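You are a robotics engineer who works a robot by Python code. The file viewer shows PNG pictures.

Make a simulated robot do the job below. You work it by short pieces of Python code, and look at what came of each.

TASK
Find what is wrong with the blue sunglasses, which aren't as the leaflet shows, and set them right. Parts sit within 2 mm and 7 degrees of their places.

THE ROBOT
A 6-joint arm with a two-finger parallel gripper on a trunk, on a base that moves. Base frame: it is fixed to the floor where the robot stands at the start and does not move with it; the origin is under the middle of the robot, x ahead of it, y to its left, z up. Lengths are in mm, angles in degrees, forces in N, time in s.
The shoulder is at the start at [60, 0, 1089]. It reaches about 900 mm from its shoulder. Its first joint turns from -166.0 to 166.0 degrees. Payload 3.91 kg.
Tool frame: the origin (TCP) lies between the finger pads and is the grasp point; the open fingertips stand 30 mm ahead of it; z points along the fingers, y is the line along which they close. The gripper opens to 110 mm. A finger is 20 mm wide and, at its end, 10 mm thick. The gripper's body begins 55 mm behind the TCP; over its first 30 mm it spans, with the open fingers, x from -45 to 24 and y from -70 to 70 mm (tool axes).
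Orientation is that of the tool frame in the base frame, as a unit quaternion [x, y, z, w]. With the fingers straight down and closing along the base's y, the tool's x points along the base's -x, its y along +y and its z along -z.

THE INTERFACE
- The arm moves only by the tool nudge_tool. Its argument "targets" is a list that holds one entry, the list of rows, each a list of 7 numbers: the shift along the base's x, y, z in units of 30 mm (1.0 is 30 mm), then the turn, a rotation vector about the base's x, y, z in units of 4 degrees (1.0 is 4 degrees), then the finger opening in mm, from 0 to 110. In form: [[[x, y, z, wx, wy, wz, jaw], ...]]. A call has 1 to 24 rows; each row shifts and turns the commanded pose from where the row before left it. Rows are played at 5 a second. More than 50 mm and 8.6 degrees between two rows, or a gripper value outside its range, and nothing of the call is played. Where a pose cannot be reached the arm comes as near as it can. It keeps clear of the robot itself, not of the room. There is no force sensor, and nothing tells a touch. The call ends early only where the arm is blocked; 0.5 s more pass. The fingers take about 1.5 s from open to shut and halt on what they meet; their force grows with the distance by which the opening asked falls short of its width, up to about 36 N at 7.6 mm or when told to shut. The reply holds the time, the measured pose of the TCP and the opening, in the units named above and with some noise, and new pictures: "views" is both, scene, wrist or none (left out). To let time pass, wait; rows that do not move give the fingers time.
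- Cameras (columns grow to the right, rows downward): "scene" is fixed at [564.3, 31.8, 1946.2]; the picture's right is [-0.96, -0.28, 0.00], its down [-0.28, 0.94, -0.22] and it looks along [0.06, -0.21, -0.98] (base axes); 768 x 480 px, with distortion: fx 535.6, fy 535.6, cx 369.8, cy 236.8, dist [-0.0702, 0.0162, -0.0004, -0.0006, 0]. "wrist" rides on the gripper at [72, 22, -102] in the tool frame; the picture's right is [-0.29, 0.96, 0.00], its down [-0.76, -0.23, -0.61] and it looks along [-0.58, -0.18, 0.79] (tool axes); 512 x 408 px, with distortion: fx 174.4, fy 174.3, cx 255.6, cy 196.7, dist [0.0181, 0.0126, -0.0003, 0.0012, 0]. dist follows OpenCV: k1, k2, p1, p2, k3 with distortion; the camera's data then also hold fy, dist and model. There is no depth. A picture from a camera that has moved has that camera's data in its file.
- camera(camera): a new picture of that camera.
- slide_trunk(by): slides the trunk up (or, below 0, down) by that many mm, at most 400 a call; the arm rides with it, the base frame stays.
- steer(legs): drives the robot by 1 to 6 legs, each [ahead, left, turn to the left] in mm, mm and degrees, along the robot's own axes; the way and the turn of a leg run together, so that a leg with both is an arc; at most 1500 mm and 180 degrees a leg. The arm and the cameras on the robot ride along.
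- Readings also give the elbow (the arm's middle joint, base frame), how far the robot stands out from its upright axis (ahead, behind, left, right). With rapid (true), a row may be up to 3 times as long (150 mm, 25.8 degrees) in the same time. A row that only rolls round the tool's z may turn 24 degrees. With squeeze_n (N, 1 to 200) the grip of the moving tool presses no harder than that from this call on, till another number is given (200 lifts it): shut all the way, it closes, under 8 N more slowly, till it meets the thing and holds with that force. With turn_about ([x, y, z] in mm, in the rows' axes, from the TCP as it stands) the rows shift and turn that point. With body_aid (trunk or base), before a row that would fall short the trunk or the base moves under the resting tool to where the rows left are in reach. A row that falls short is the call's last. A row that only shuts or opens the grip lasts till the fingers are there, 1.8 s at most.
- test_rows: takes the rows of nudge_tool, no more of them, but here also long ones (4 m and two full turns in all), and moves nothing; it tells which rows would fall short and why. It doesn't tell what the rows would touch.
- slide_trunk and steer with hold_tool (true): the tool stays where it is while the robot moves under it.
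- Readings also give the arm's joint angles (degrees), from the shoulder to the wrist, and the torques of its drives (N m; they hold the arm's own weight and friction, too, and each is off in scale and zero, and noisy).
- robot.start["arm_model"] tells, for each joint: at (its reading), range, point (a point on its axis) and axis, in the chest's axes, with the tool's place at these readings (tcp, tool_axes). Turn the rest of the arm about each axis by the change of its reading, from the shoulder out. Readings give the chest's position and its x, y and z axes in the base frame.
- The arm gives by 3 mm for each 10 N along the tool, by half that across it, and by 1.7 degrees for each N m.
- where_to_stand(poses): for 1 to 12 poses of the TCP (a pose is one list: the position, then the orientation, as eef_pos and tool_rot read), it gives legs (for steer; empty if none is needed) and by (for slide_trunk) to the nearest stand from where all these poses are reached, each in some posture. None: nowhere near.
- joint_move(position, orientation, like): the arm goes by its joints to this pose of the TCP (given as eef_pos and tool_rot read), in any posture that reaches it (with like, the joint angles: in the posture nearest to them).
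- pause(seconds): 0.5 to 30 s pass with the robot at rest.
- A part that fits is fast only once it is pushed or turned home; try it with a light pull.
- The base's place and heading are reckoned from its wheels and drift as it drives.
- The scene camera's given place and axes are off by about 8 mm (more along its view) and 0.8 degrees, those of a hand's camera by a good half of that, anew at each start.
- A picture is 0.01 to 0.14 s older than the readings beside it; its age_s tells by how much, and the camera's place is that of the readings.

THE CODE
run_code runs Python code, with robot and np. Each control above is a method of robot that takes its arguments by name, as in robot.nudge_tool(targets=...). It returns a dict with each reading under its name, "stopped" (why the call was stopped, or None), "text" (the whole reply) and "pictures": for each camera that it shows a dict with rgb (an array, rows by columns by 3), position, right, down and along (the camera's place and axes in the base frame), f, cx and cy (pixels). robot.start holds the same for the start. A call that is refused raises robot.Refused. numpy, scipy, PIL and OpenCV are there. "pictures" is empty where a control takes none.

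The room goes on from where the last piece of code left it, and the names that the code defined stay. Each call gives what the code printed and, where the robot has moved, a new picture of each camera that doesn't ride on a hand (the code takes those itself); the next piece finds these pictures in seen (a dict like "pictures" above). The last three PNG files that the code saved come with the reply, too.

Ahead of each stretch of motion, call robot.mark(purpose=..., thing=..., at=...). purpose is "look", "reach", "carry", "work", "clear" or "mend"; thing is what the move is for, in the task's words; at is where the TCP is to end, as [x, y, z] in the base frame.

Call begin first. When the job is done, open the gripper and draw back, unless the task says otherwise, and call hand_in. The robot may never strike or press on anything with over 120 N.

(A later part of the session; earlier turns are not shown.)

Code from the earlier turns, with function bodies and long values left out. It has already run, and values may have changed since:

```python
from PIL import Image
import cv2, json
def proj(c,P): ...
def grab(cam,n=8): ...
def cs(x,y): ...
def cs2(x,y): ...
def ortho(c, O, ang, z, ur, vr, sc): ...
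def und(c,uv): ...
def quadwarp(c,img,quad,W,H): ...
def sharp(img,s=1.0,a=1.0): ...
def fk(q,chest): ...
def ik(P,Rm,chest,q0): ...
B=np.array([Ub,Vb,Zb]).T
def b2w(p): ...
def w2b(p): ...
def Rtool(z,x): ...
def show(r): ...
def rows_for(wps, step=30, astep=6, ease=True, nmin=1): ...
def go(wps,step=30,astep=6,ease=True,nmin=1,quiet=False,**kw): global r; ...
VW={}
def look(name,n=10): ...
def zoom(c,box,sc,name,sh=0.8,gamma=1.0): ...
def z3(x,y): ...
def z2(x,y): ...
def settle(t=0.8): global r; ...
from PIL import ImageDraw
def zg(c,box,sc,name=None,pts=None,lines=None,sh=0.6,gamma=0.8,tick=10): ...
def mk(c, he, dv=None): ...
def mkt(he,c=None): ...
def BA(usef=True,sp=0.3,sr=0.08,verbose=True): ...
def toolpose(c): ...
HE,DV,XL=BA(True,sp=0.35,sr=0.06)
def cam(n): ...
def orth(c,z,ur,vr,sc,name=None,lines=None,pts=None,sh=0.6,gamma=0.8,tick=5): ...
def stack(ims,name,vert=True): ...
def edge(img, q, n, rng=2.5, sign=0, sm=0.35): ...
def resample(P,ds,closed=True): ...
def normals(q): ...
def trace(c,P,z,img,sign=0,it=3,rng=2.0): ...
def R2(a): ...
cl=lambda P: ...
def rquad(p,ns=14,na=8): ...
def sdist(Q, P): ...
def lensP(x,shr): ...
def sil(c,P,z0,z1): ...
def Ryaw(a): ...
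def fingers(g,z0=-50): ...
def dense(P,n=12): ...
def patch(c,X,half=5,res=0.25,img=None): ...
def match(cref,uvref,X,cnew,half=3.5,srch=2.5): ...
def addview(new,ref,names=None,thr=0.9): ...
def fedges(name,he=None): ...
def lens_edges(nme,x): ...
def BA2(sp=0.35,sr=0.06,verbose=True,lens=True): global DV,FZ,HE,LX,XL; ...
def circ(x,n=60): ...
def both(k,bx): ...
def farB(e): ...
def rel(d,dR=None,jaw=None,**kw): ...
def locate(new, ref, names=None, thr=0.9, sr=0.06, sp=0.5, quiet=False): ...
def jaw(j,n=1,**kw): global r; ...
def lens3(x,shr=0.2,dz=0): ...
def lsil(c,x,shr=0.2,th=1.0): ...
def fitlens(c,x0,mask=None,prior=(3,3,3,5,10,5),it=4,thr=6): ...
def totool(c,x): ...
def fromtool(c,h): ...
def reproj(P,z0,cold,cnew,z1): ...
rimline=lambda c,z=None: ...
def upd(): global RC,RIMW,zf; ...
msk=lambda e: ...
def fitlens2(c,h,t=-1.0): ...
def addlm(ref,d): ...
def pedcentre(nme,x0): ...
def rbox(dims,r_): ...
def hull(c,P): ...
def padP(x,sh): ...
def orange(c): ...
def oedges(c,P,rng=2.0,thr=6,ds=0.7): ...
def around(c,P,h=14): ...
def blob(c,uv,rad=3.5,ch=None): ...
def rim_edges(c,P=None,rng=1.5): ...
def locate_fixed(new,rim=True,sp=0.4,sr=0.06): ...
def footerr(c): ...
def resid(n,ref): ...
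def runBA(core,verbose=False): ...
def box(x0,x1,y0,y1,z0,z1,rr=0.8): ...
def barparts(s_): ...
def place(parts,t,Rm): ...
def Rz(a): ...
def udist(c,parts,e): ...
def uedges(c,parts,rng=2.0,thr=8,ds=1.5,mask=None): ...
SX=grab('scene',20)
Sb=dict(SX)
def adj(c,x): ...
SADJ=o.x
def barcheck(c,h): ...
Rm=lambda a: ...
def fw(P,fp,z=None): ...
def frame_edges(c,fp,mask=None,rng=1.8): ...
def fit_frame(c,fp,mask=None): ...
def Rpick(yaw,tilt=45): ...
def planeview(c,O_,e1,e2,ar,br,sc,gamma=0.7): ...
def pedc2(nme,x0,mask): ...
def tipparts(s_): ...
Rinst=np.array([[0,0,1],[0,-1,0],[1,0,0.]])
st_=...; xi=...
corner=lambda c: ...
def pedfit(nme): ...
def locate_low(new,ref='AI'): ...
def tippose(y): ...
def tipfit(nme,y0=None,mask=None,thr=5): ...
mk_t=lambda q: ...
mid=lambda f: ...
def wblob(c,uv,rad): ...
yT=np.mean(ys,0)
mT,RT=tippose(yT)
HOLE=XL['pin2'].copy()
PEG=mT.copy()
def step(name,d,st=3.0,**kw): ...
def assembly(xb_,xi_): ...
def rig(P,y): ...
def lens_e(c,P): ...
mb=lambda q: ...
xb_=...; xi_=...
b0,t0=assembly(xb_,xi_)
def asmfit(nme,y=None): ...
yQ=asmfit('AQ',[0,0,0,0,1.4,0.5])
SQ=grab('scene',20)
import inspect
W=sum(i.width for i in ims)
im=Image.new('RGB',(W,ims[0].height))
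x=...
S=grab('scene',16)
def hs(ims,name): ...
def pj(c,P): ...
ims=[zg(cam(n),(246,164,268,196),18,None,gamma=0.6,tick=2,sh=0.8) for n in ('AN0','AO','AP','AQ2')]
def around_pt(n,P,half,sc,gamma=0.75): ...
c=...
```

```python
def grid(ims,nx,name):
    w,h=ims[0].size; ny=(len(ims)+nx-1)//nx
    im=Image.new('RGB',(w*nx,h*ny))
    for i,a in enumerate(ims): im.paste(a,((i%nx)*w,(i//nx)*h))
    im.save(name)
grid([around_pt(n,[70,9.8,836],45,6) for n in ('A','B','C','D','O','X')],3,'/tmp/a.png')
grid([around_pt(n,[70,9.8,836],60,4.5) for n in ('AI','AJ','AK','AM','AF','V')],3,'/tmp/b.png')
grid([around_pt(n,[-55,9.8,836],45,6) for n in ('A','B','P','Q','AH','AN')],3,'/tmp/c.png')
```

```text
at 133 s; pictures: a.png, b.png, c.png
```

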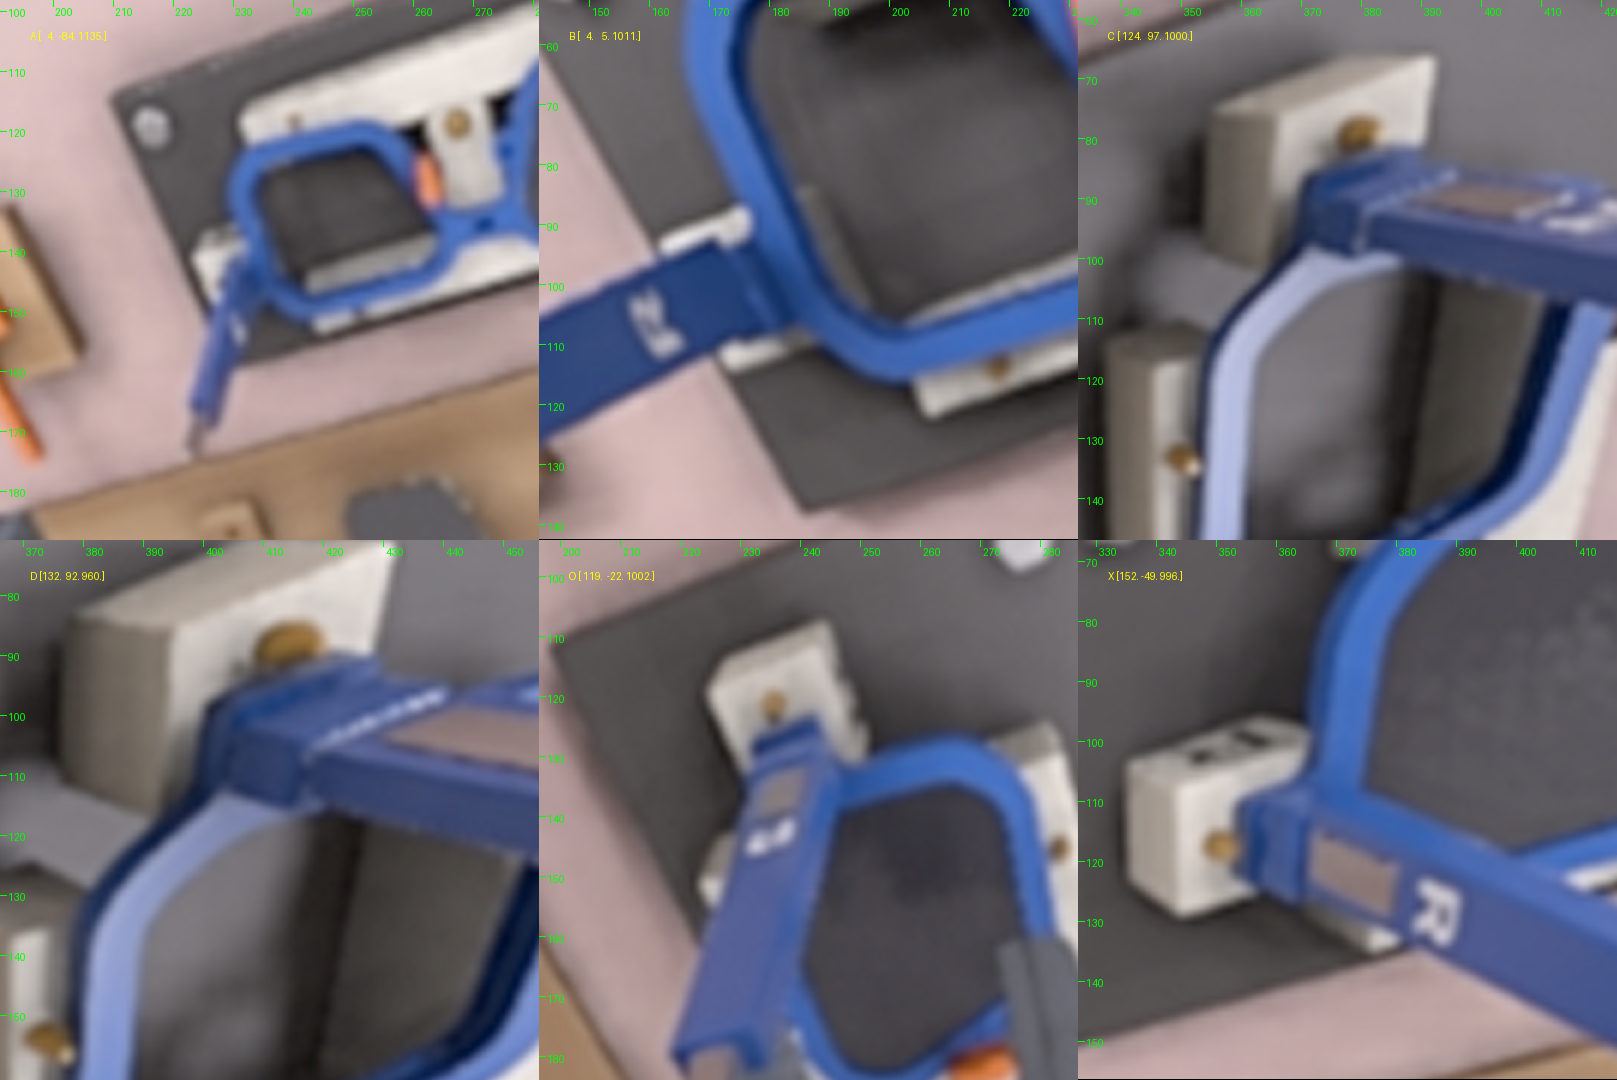

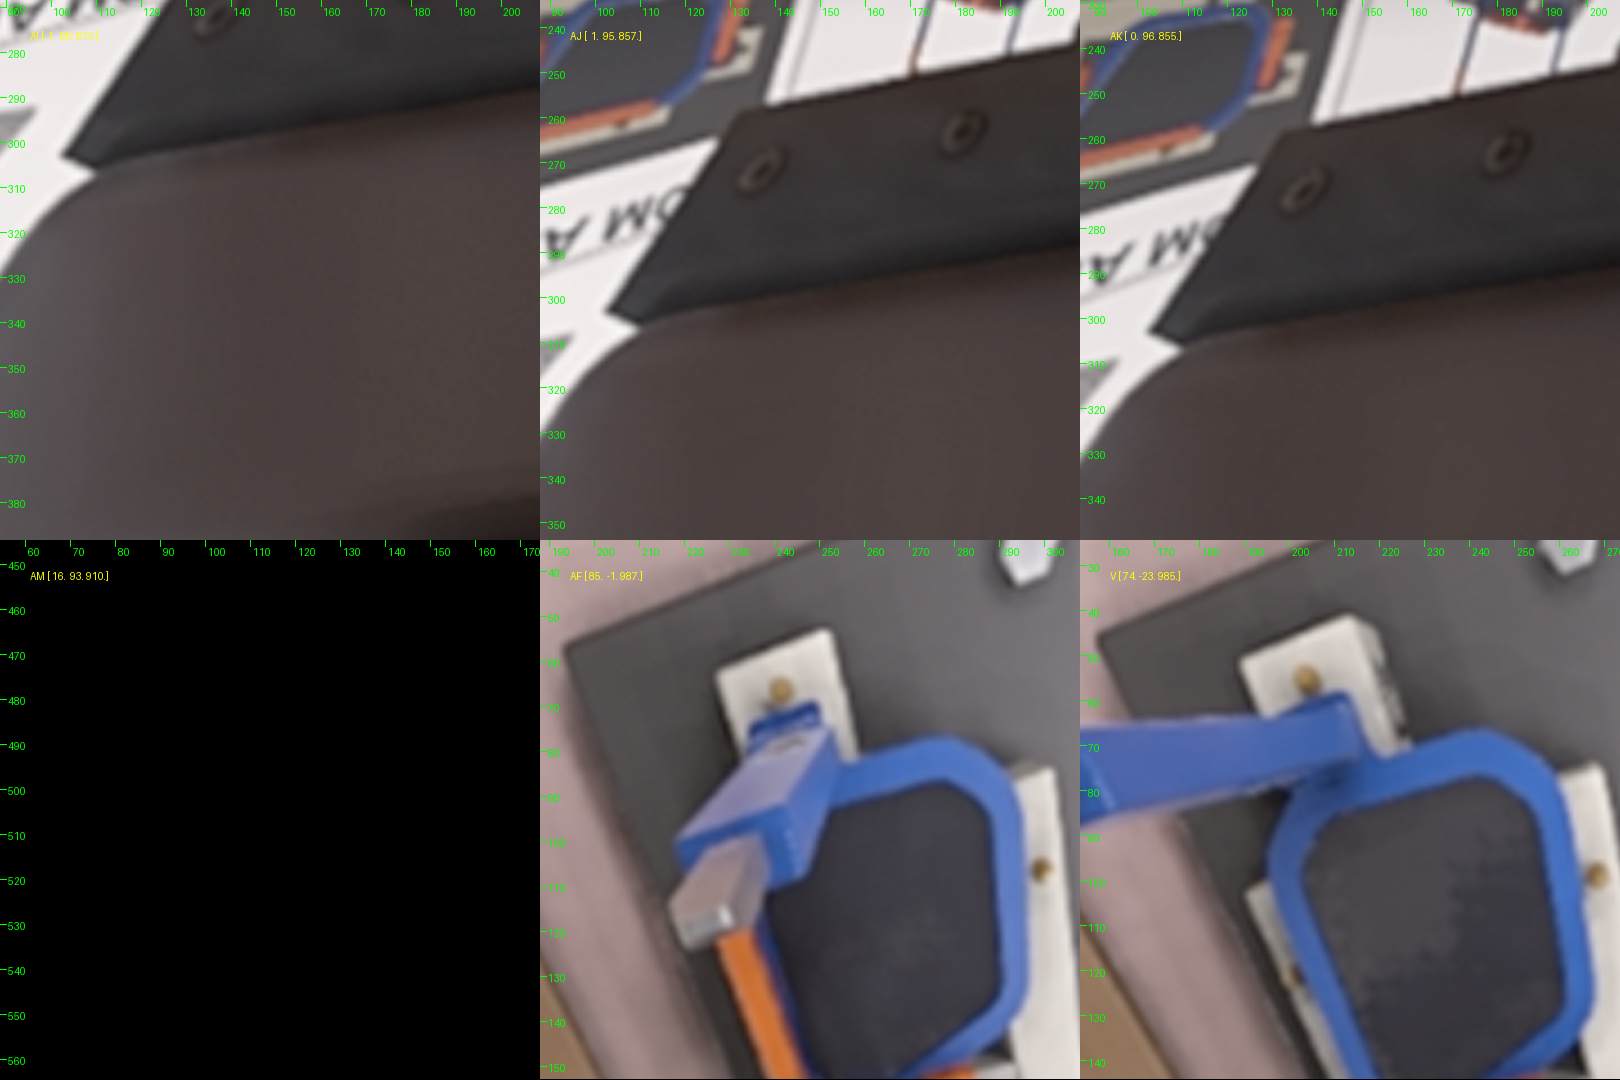

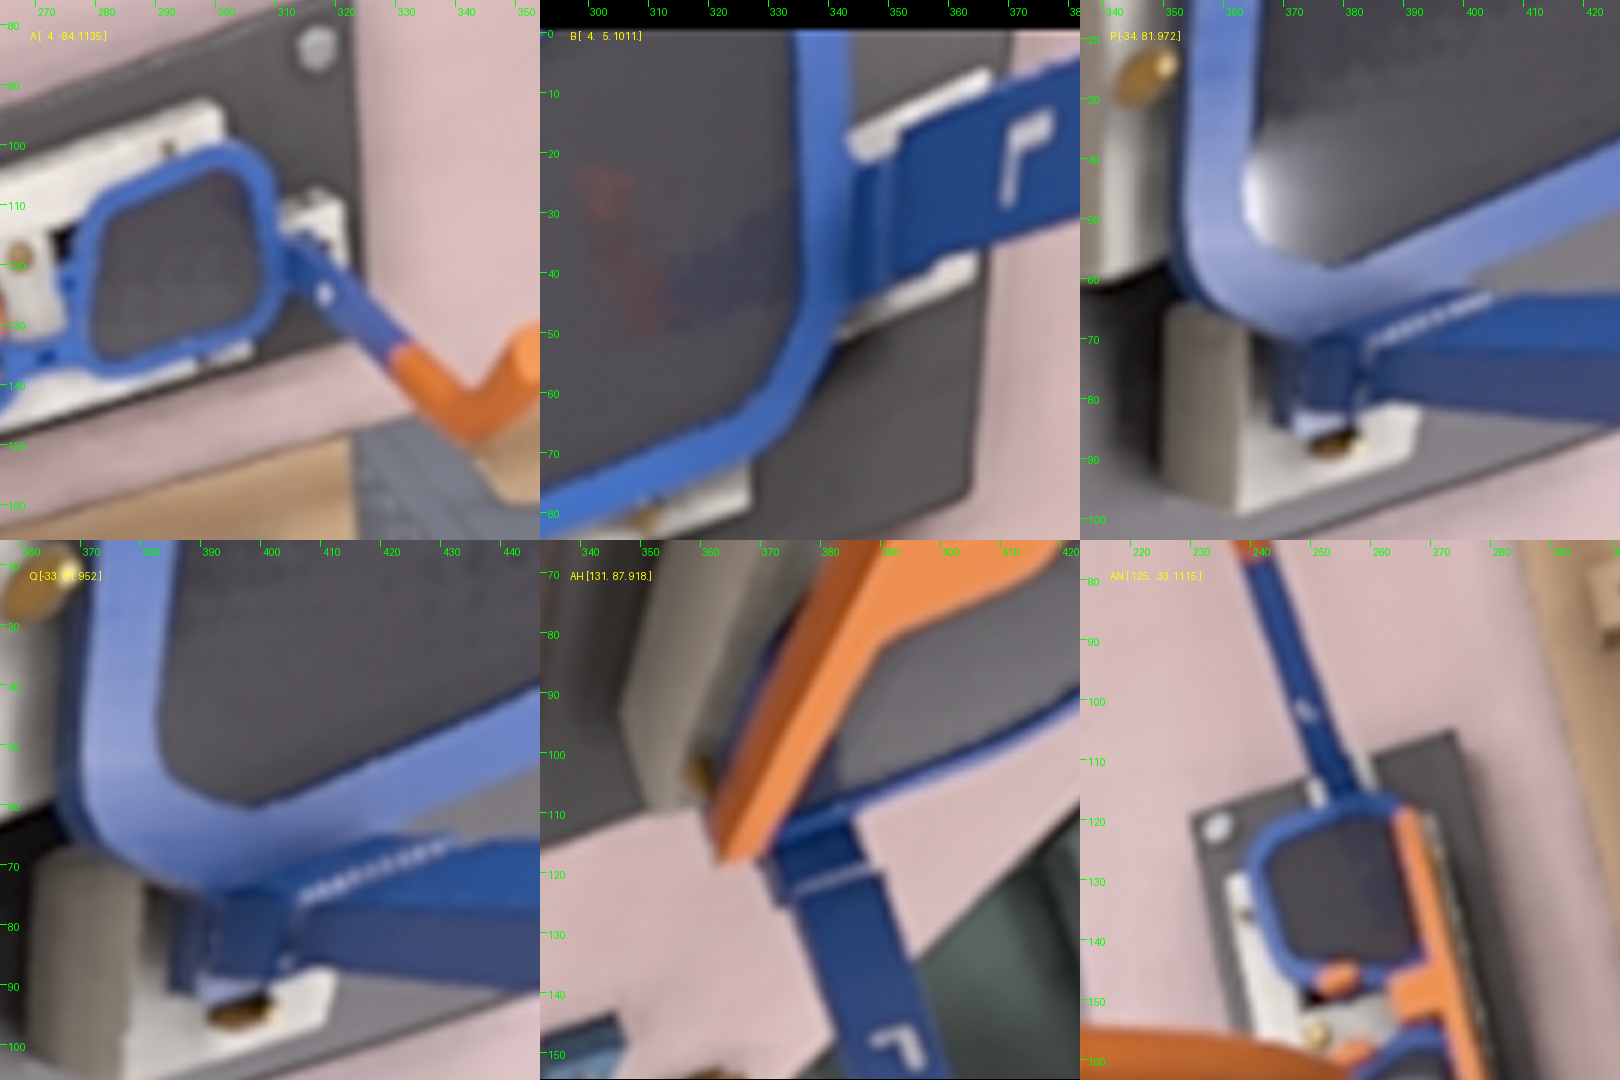

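```python
S=grab('scene',24)
def sc_zoom(Sx,box,sc,gamma=0.8):
    return zg(Sx,box,sc,None,gamma=gamma,tick=5)
print(type(SX),type(SQ))
hs([sc_zoom(SX,(300,185,385,275),9),sc_zoom(S,(300,185,385,275),9)],'/tmp/a.png')
# warp AQ2 and AP onto plane u=-62 (left temple) to compare
def vplane(c,u,vs,zs):
    vv,zz=np.meshgrid(vs,zs); P=np.c_[np.full(vv.size,u),vv.ravel(),zz.ravel()]
    q=proj(c,P).reshape(vv.shape+(2,)).astype(np.float32)
    img=sharp(c['rgb'],1.0,0.6).astype(np.float32)
    return Image.fromarray(cv2.remap(img,q[...,0],q[...,1],cv2.INTER_CUBIC).clip(0,255).astype(np.uint8))
ims=[]
for n in ('AN0','AO','AP','AQ2'):
    im=vplane(cam(n),-62,np.arange(-35,30,1/6),np.arange(1000,820,-1/6)); d=ImageDraw.Draw(im)
    for z_ in range(820,1001,10): d.line([(0,(1000-z_)*6),(390,(1000-z_)*6)],fill=(0,255,0)); d.text((2,(1000-z_)*6),str(z_))
    ims.append(im)
hs(ims,'/tmp/b.png')
def hplane(c,z,us,vs):
    uu,vv=np.meshgrid(us,vs); P=np.c_[uu.ravel(),vv.ravel(),np.full(vv.size,z)]
    q=proj(c,P).reshape(vv.shape+(2,)).astype(np.float32)
    img=sharp(c['rgb'],1.0,0.6).astype(np.float32)
    return Image.fromarray(cv2.remap(img,q[...,0],q[...,1],cv2.INTER_CUBIC).clip(0,255).astype(np.uint8))
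ims=[]
for n in ('AO','AP','AQ2'):
    im=hplane(cam(n),837.6,np.arange(-90,100,1/6),np.arange(40,-40,-1/6)); d=ImageDraw.Draw(im)
    for u_ in range(-80,100,20): d.line([((u_+90)*6,0),((u_+90)*6,480)],fill=(0,255,0)); d.text(((u_+90)*6+2,2),str(u_))
    ims.append(im)
grid(ims,1,'/tmp/c.png')
```

```text
<class 'dict'> <class 'dict'>
at 133 s; pictures: a.png, b.png, c.png
```

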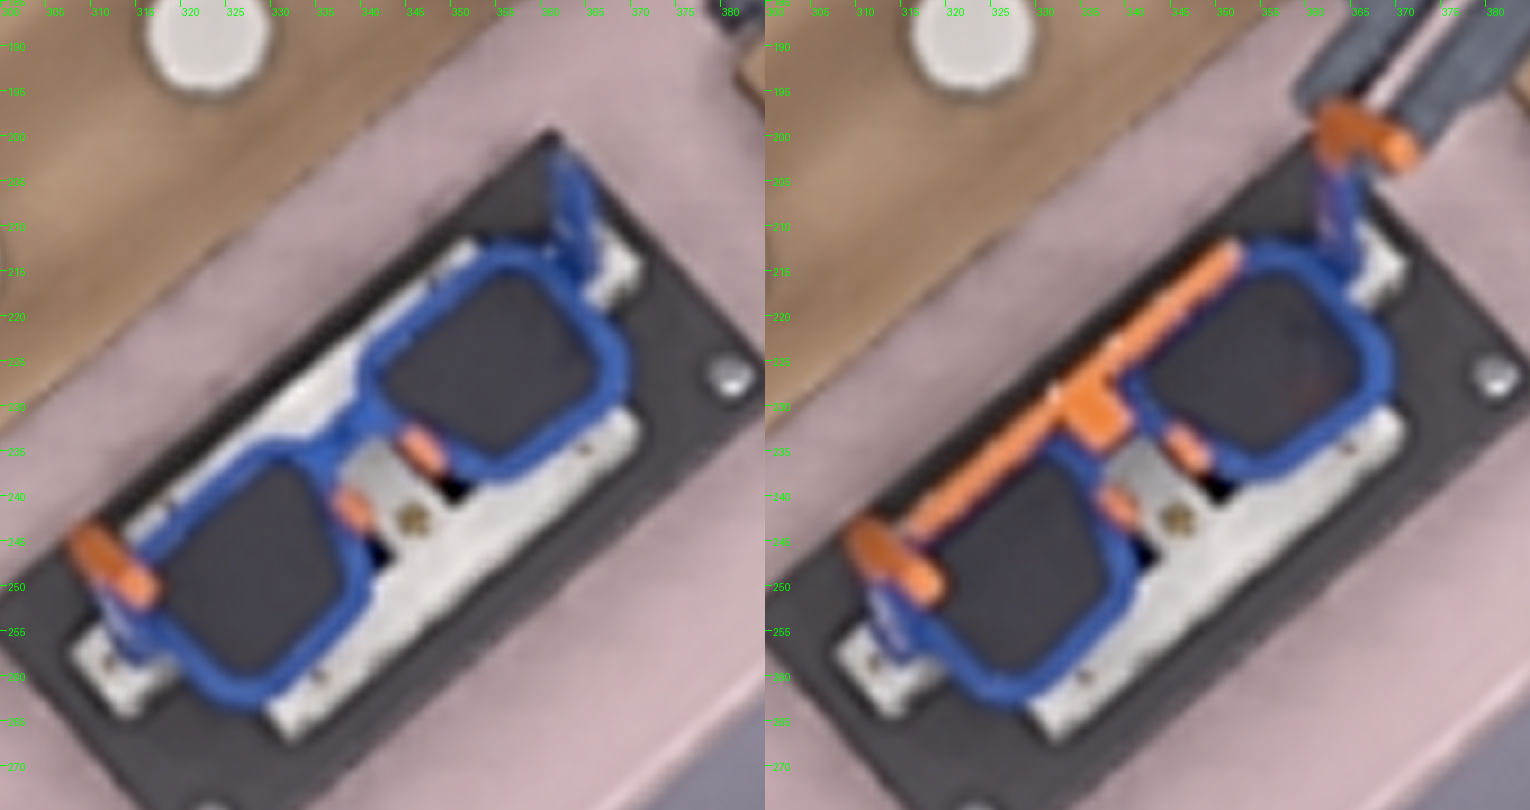

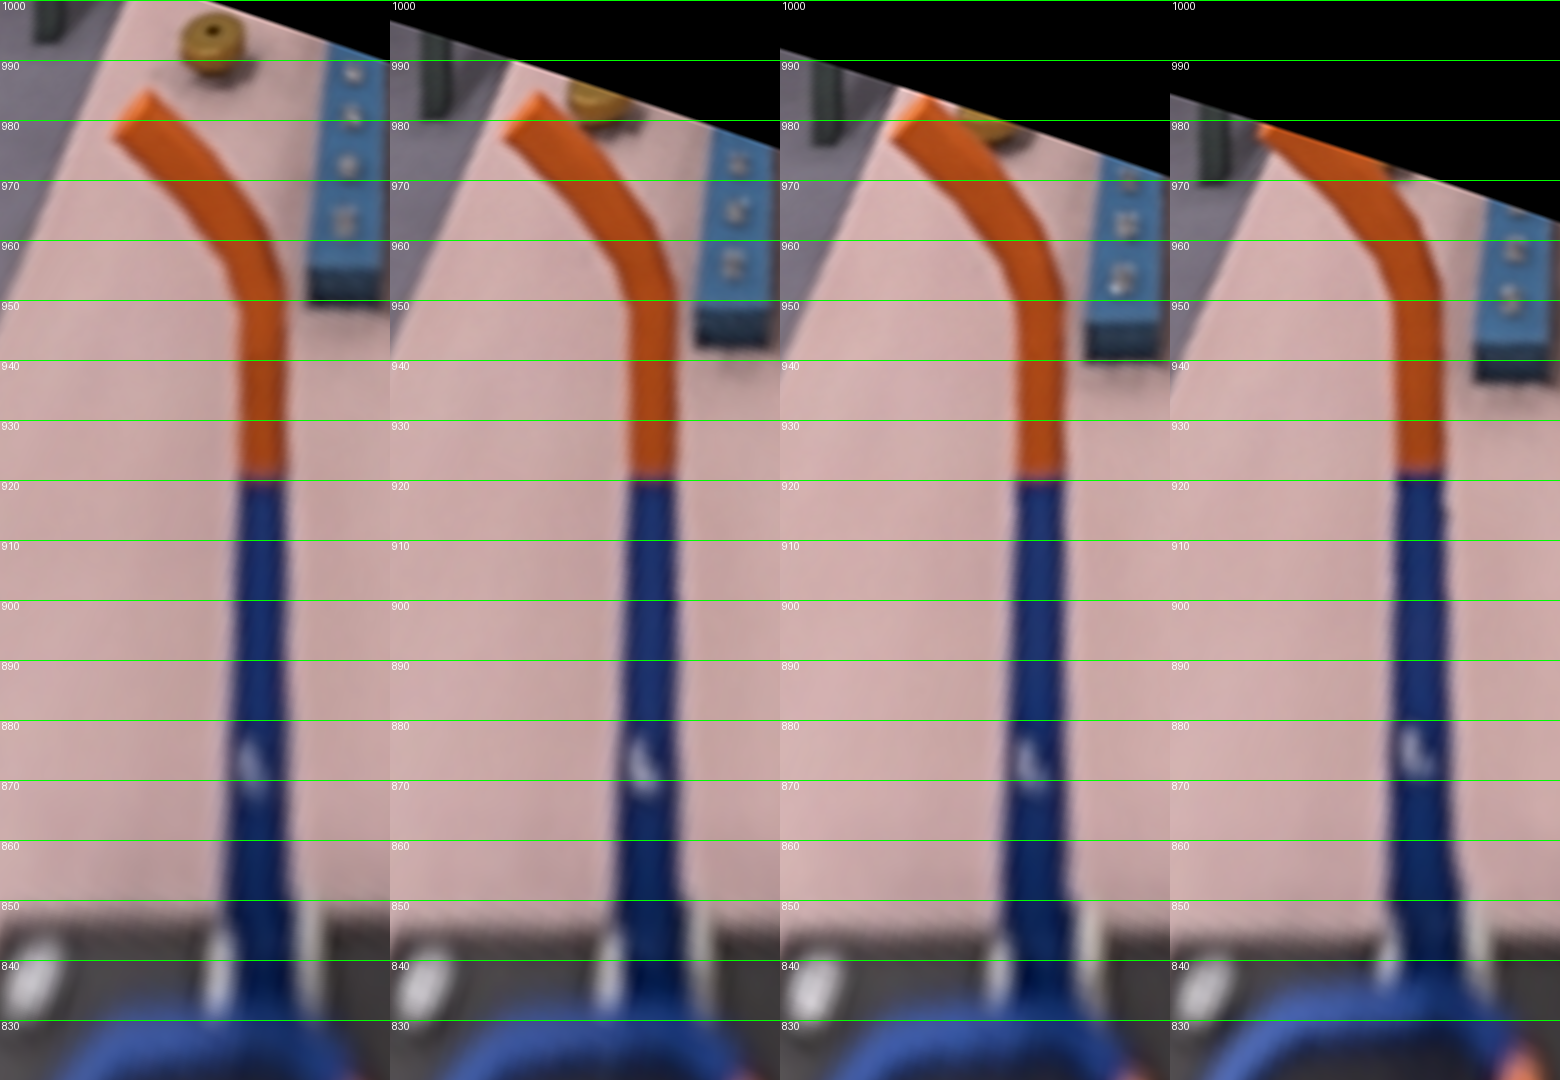

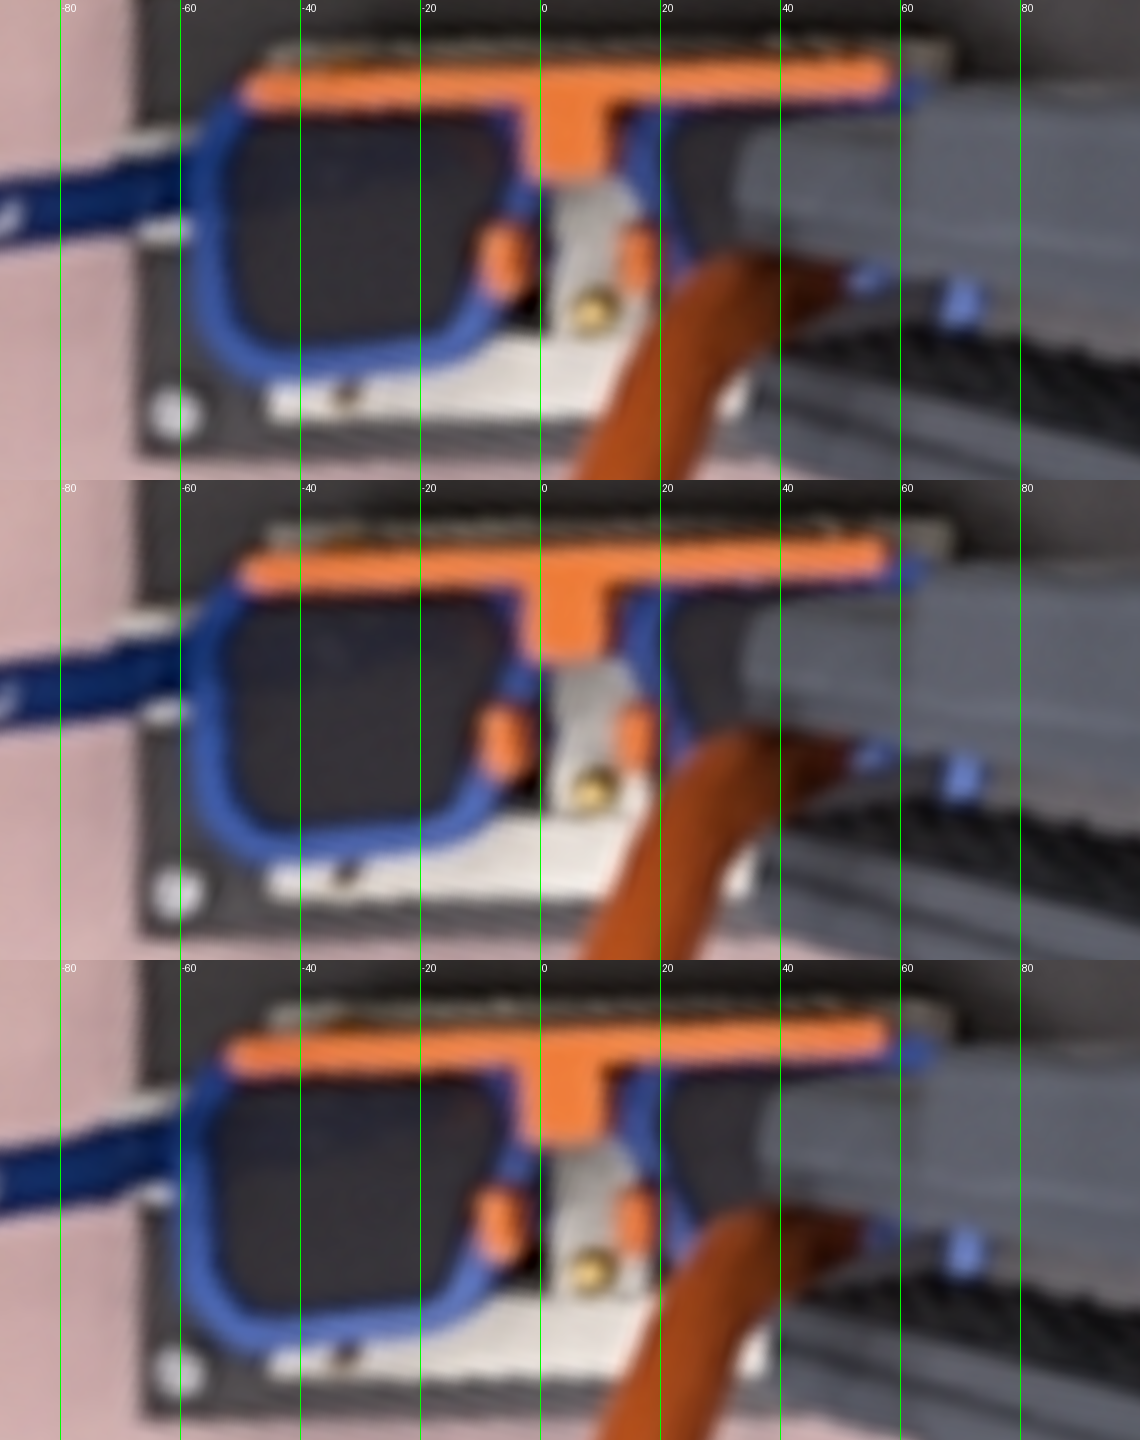

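```python
Sc=adj(Sb,SADJ)
def swith(img): d=dict(Sc); d['rgb']=img; return d
SXc,Snow=swith(SX['rgb']),swith(S['rgb'])
pr=tipparts(st_)
left=place(pr,xi[:3],Rz(xi[3])@Rinst)
c=cam('AQ2')
right=place(pr,c['TP']+c['TR']@mT,c['TR']@RT)
print('axis',(c['TR']@RT).round(3))
def tbox(u,v,z0,z1,du,dv): return np.array([[u+a*du,v+b*dv,z] for a in(-1,1) for b in(-1,1) for z in (z0,z1)])
Lh=[np.vstack([hull(SXc,p_),hull(SXc,p_)[:1]]) for p_ in left]
Rh=[np.vstack([hull(Snow,p_),hull(Snow,p_)[:1]]) for p_ in right]
Th=[np.vstack([hull(Snow,p_),hull(Snow,p_)[:1]]) for p_ in [tbox(77.1,9.8,842,922.3,3,4.2),tbox(77.1,9.8,922.3,940.3,1.2,2.2)]]
hs([zg(SXc,(302,238,322,262),22,None,lines=Lh,tick=2),zg(Snow,(354,192,378,216),22,None,lines=Rh+Th,tick=2),zg(SXc,(354,192,378,216),22,None,lines=Th,tick=2)],'/tmp/a.png')
hs([zg(SXc,(302,238,322,262),22,None,tick=2),zg(Snow,(354,192,378,216),22,None,tick=2),zg(SXc,(354,192,378,216),22,None,tick=2)],'/tmp/b.png')
for d_ in np.eye(3): print(d_,(proj(Snow,np.array([77,10,950])+d_)-proj(Snow,[77,10,950])).round(3))
```

```text
Traceback (most recent call last):
  File "code105", line 5, in <module>
    left=place(pr,xi[:3],Rz(xi[3])@Rinst)
                            ~~^^^
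IndexError: index 3 is out of bounds for axis 0 with size 3
at 133 s; pictures: none, as the robot has not moved
```

```python
print(xi_,xb_)
left=t0
c=cam('AQ2')
right=place(pr,c['TP']+c['TR']@mT,c['TR']@RT)
print('axis',(c['TR']@RT).round(3))
def tbox(u,v,z0,z1,du,dv): return np.array([[u+a*du,v+b*dv,z] for a in(-1,1) for b in(-1,1) for z in (z0,z1)])
def outl(c,parts): return [np.vstack([hull(c,p_),hull(c,p_)[:1]]) for p_ in parts]
Lh=outl(SXc,left); Rh=outl(Snow,right)
Th=outl(Snow,[tbox(77.1,9.8,842,922.3,3,4.2),tbox(77.1,9.8,922.3,940.3,1.2,2.2)])
hs([zg(SXc,(302,238,322,262),22,None,lines=Lh,tick=2),zg(Snow,(354,192,378,216),22,None,lines=Rh+Th,tick=2),zg(SXc,(354,192,378,216),22,None,lines=Th,tick=2)],'/tmp/a.png')
hs([zg(SXc,(302,238,322,262),22,None,tick=2),zg(Snow,(354,192,378,216),22,None,tick=2),zg(SXc,(354,192,378,216),22,None,tick=2)],'/tmp/b.png')
for d_ in np.eye(3): print(d_,(proj(Snow,np.array([77,10,950])+d_)-proj(Snow,[77,10,950])).round(3))
```

```text
[-63.34939979   8.47495439 922.89162617   0.79407847] [ 6.75031772 26.68496622  1.20860431]
axis [[-0.001  0.021  1.   ]
 [ 0.001 -1.     0.021]
 [ 1.     0.001  0.001]]
[1. 0. 0.] [[ 0.382 -0.317]]
[0. 1. 0.] [[-0.329 -0.366]]
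[0. 0. 1.] [[-0.003 -0.145]]
at 133 s; pictures: a.png, b.png
```

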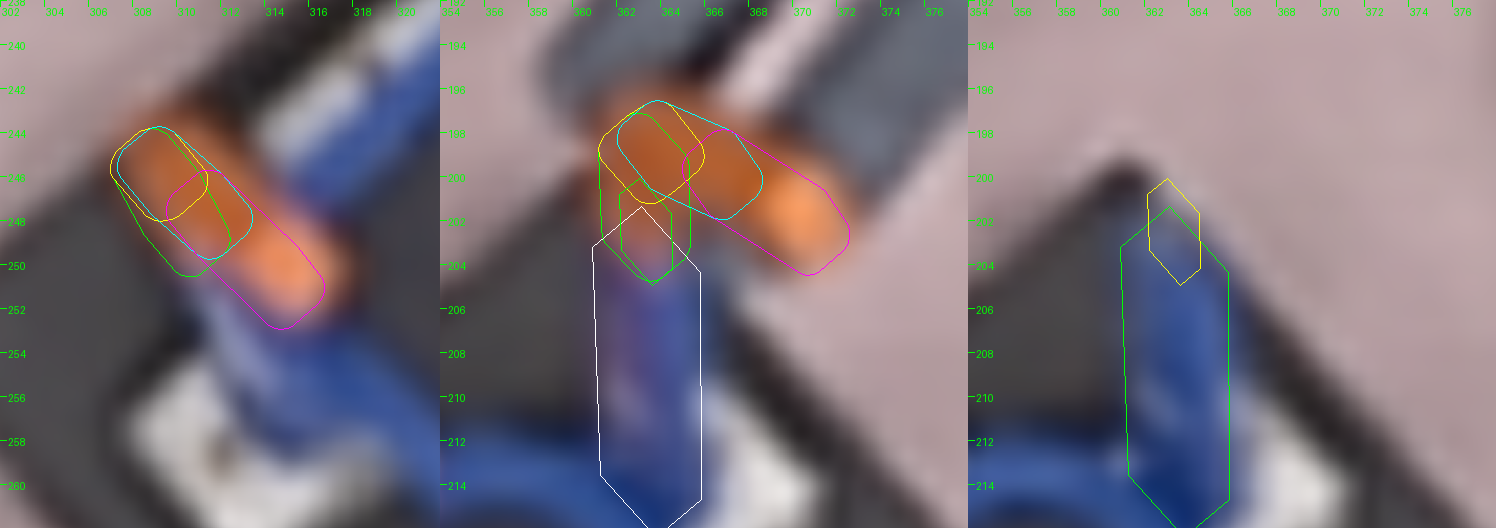

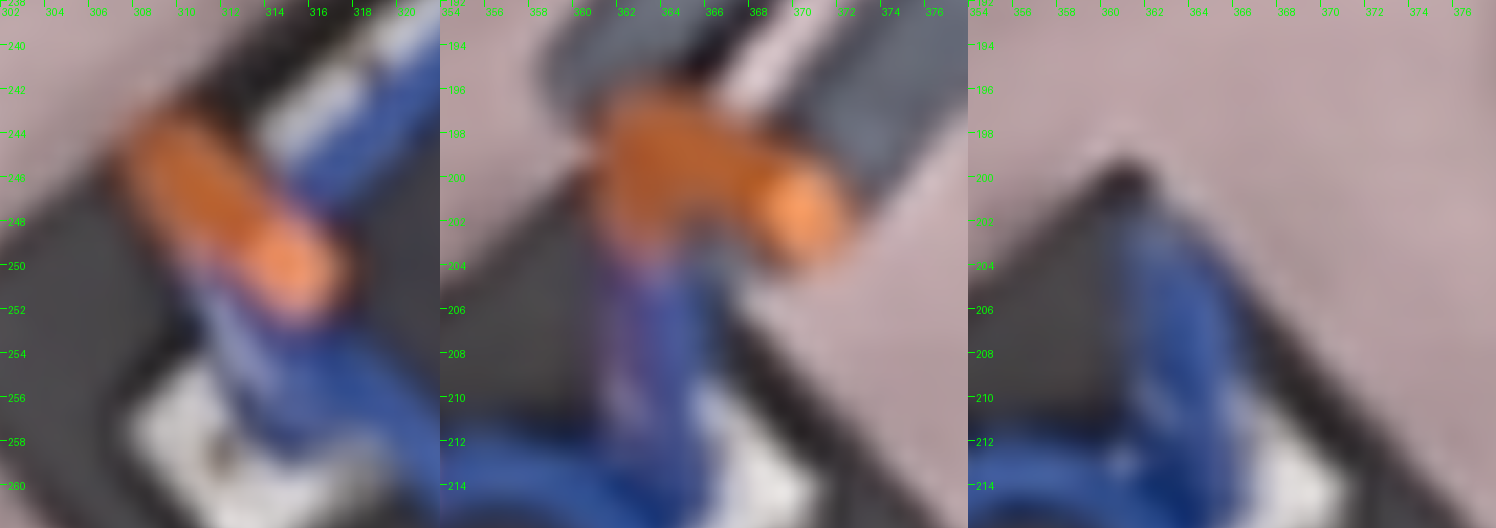

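```python
for n in ('AN0','AO','AP','AQ'):
    c=cam(n); rr_=VW[n]['r']; print(n,(c['TP']-w2b(VW[n]['cmd'][0])).round(2),((np.array(rr_['eef_pos'])-VW[n]['cmd'][0])@B).round(2),[ (k,np.round(v,2).tolist()) for k,v in rr_.items() if 'torq' in k])
robot.mark(purpose='work',thing='right temple tip',at=b2w(np.array([102.4,9.9,952.0])).tolist())
c,e=step('AR',[0,-0.1,-4.0],2.0)
yR=asmfit('AR',yQ)
SR=grab('scene',16)
hs([zg(cam(n),(225,140,295,230),7,None,gamma=0.7) for n in ('AQ2','AR')]+[zg(SR,(300,185,385,275),7,None)],'/tmp/a.png')
ims=[]
for n in ('AO','AQ2','AR'):
    im=hplane(cam(n),837.6,np.arange(-90,100,1/6),np.arange(40,-40,-1/6)); d=ImageDraw.Draw(im)
    for u_ in range(-80,100,20): d.line([((u_+90)*6,0),((u_+90)*6,480)],fill=(0,255,0)); d.text(((u_+90)*6+2,2),str(u_))
    ims.append(im)
grid(ims,1,'/tmp/c.png')
```

```text
AN0 [0.01 2.42 2.06] [-0.25  2.18  1.51] [('joint torques', [-0.29, -13.71, -0.04, -3.43, 0.57, 0.85, 0.02])]
AO [0.2  2.69 1.36] [0.65 2.42 2.18] [('joint torques', [-0.05, -13.78, -0.14, -3.23, 0.58, 0.91, 0.02])]
AP [-0.15  2.98  1.67] [0.95 2.06 1.78] [('joint torques', [-0.37, -14.03, -0.04, -3.33, 0.56, 0.84, -0.01])]
AQ [-0.23  2.72  2.24] [0.24 1.94 2.28] [('joint torques', [-0.17, -13.63, -0.28, -3.01, 0.39, 0.65, 0.01])]
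t 134.0 bench [102.6  10.4 958.5] x [-0.701 -0.006  0.713] z [-0.713 -0.004 -0.701] grip 7.9 stopped None
  q [57.3, 48.8, 0.0, 83.9, 41.8, 75.3, 43.3] tau [-0.4, -12.74, -0.01, -2.55, 0.18, 0.34, -0.01] chest [244.8, 0.3, 1088.9]
  err [-0.01  3.18  4.18] [0.15 0.27 0.11]
AR n 14 rms 0.26 dv [ 0.08 -0.85 -0.64 -0.02 -0.03  0.01] TP [102.71   9.91 957.59] cmd [102.63   7.22 954.32] x [-0.7021 -0.0066  0.712 ] z [-0.712  -0.0051 -0.7021]
  foot-hole [  0.05  -0.23 -13.03]
  frame moved {'n_tab': [-0.23, -0.52], 'n_barR': [0.78, -0.27], 'n_lsh': [-1.03, -2.31]}
AR shift at hinge [-0.22 -0.24 -1.14] turn [0.51 2.02 0.38] sd [0.29 0.2  0.34 0.1  0.2  0.13] pin [[ 80.39   8.76 933.79]] left hinge [[-61.62   7.13 840.73]]
at 134 s; pictures: scene, a.png, c.png
```

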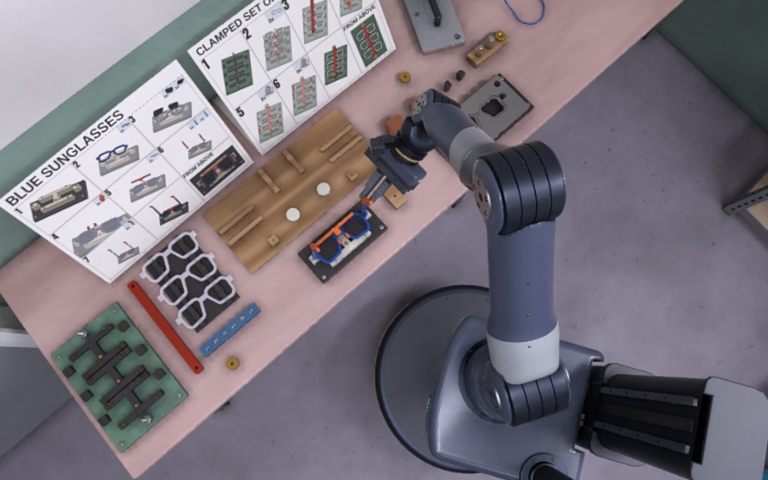

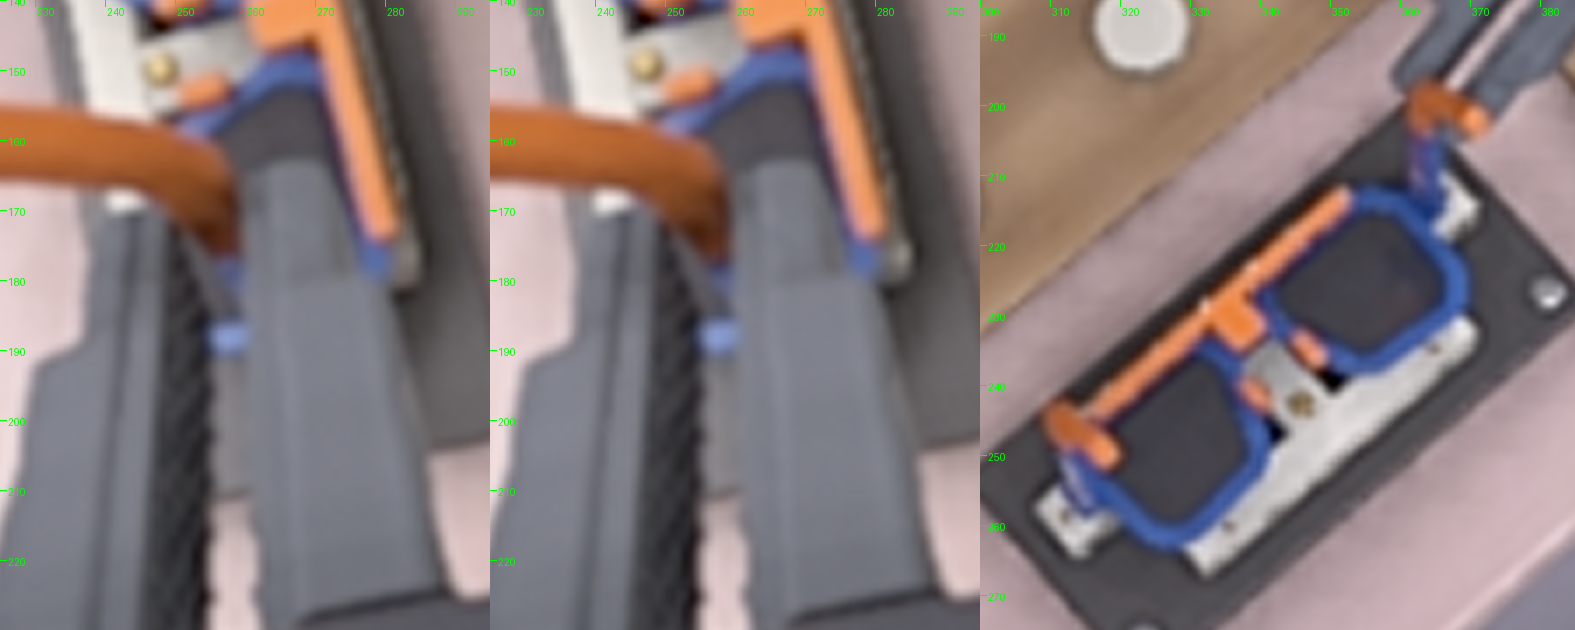

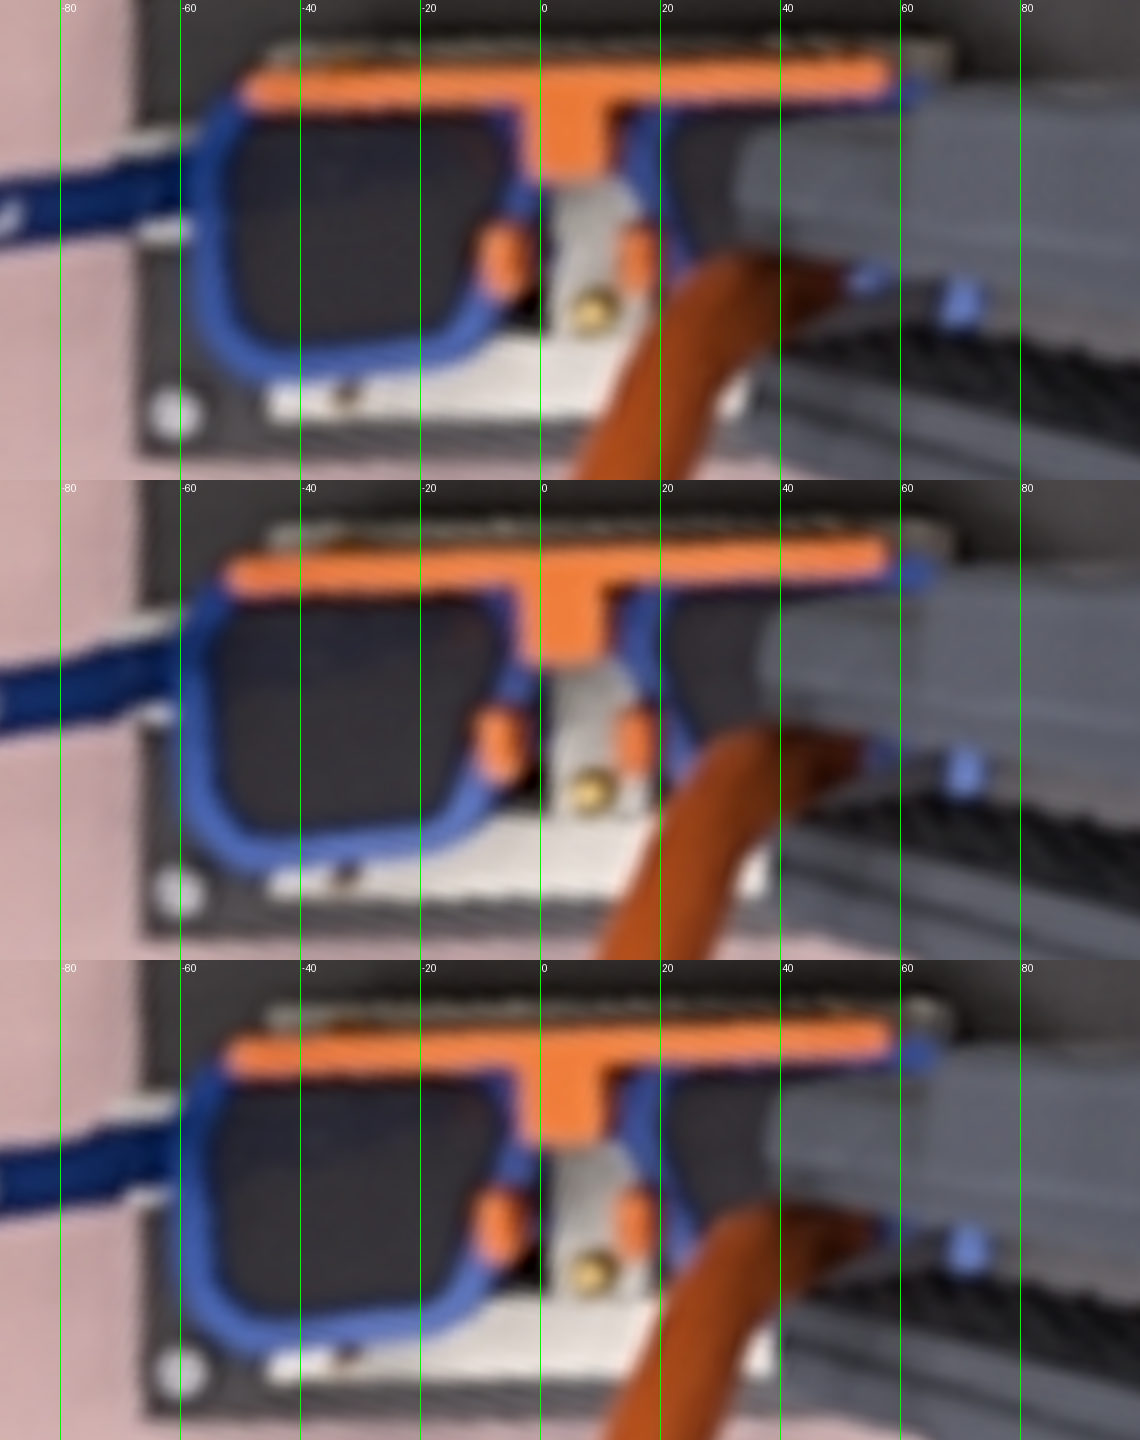

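```python
for n in ('AO','AQ2','AR'): tipfit(n,yT,mask=mk_t)
c,e=step('AS',[-0.2,0,-5.0],2.0)
yS=asmfit('AS',yR); tipfit('AS',yT,mask=mk_t)
SS=grab('scene',16)
hs([zg(cam(n),(225,140,295,230),7,None,gamma=0.7) for n in ('AR','AS')]+[zg(SS,(300,185,385,275),7,None)],'/tmp/a.png')
```

```text
AO [-0.11 -0.72 -0.28  0.69  0.4   0.75] sd [0.46 0.3  0.29 0.86 0.78 0.67] mouth [-3.38 -0.15 39.85] axis [ 0.714 -0.017 -0.7  ] 104
AQ2 [-0.03 -0.85 -0.16  0.93  0.7   0.93] sd [0.46 0.28 0.32 0.98 1.03 0.7 ] mouth [-3.47  0.02 39.64] axis [ 0.718 -0.021 -0.696] 105
AR [-0.22 -0.75 -0.24  0.84  0.71  0.9 ] sd [0.51 0.3  0.34 0.98 1.04 0.71] mouth [-3.56 -0.09 39.84] axis [ 0.718 -0.02  -0.696] 105
t 135.6 bench [104.5  10.6 953.5] x [-0.701 -0.009  0.713] z [-0.713 -0.007 -0.701] grip 7.9 stopped None
  q [57.3, 49.3, 0.0, 83.9, 41.9, 75.0, 42.9] tau [-0.23, -12.29, -0.18, -2.45, -0.06, 0.13, -0.02] chest [244.8, 0.3, 1088.9]
  err [2.06 3.41 4.18] [0.16 0.31 0.39]
AS n 14 rms 0.19 dv [-0.12 -0.56 -0.19 -0.02  0.   -0.05] TP [103.01  10.1  953.56] cmd [102.43   7.22 949.32] x [-0.7008 -0.0076  0.7133] z [-0.7133 -0.0055 -0.7008]
  foot-hole [  0.3   -0.04 -17.01]
  frame moved {'n_tab': [0.27, -1.32], 'n_barL': [-0.02, -1.67], 'n_barR': [0.02, -0.47], 'n_lsh': [1.04, -0.66]}
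AS shift at hinge [-1.28 -0.32 -2.67] turn [-0.94  0.23  0.84] sd [0.31 0.2  0.43 0.11 0.22 0.14] pin [[ 76.25  11.13 932.32]] left hinge [[-62.74   5.95 834.94]]
AS [-0.13 -0.78 -0.19  0.64  0.62  0.82] sd [0.47 0.29 0.3  0.91 0.89 0.66] mouth [-3.51 -0.08 39.75] axis [ 0.717 -0.019 -0.697] 104
at 136 s; pictures: scene, a.png
```

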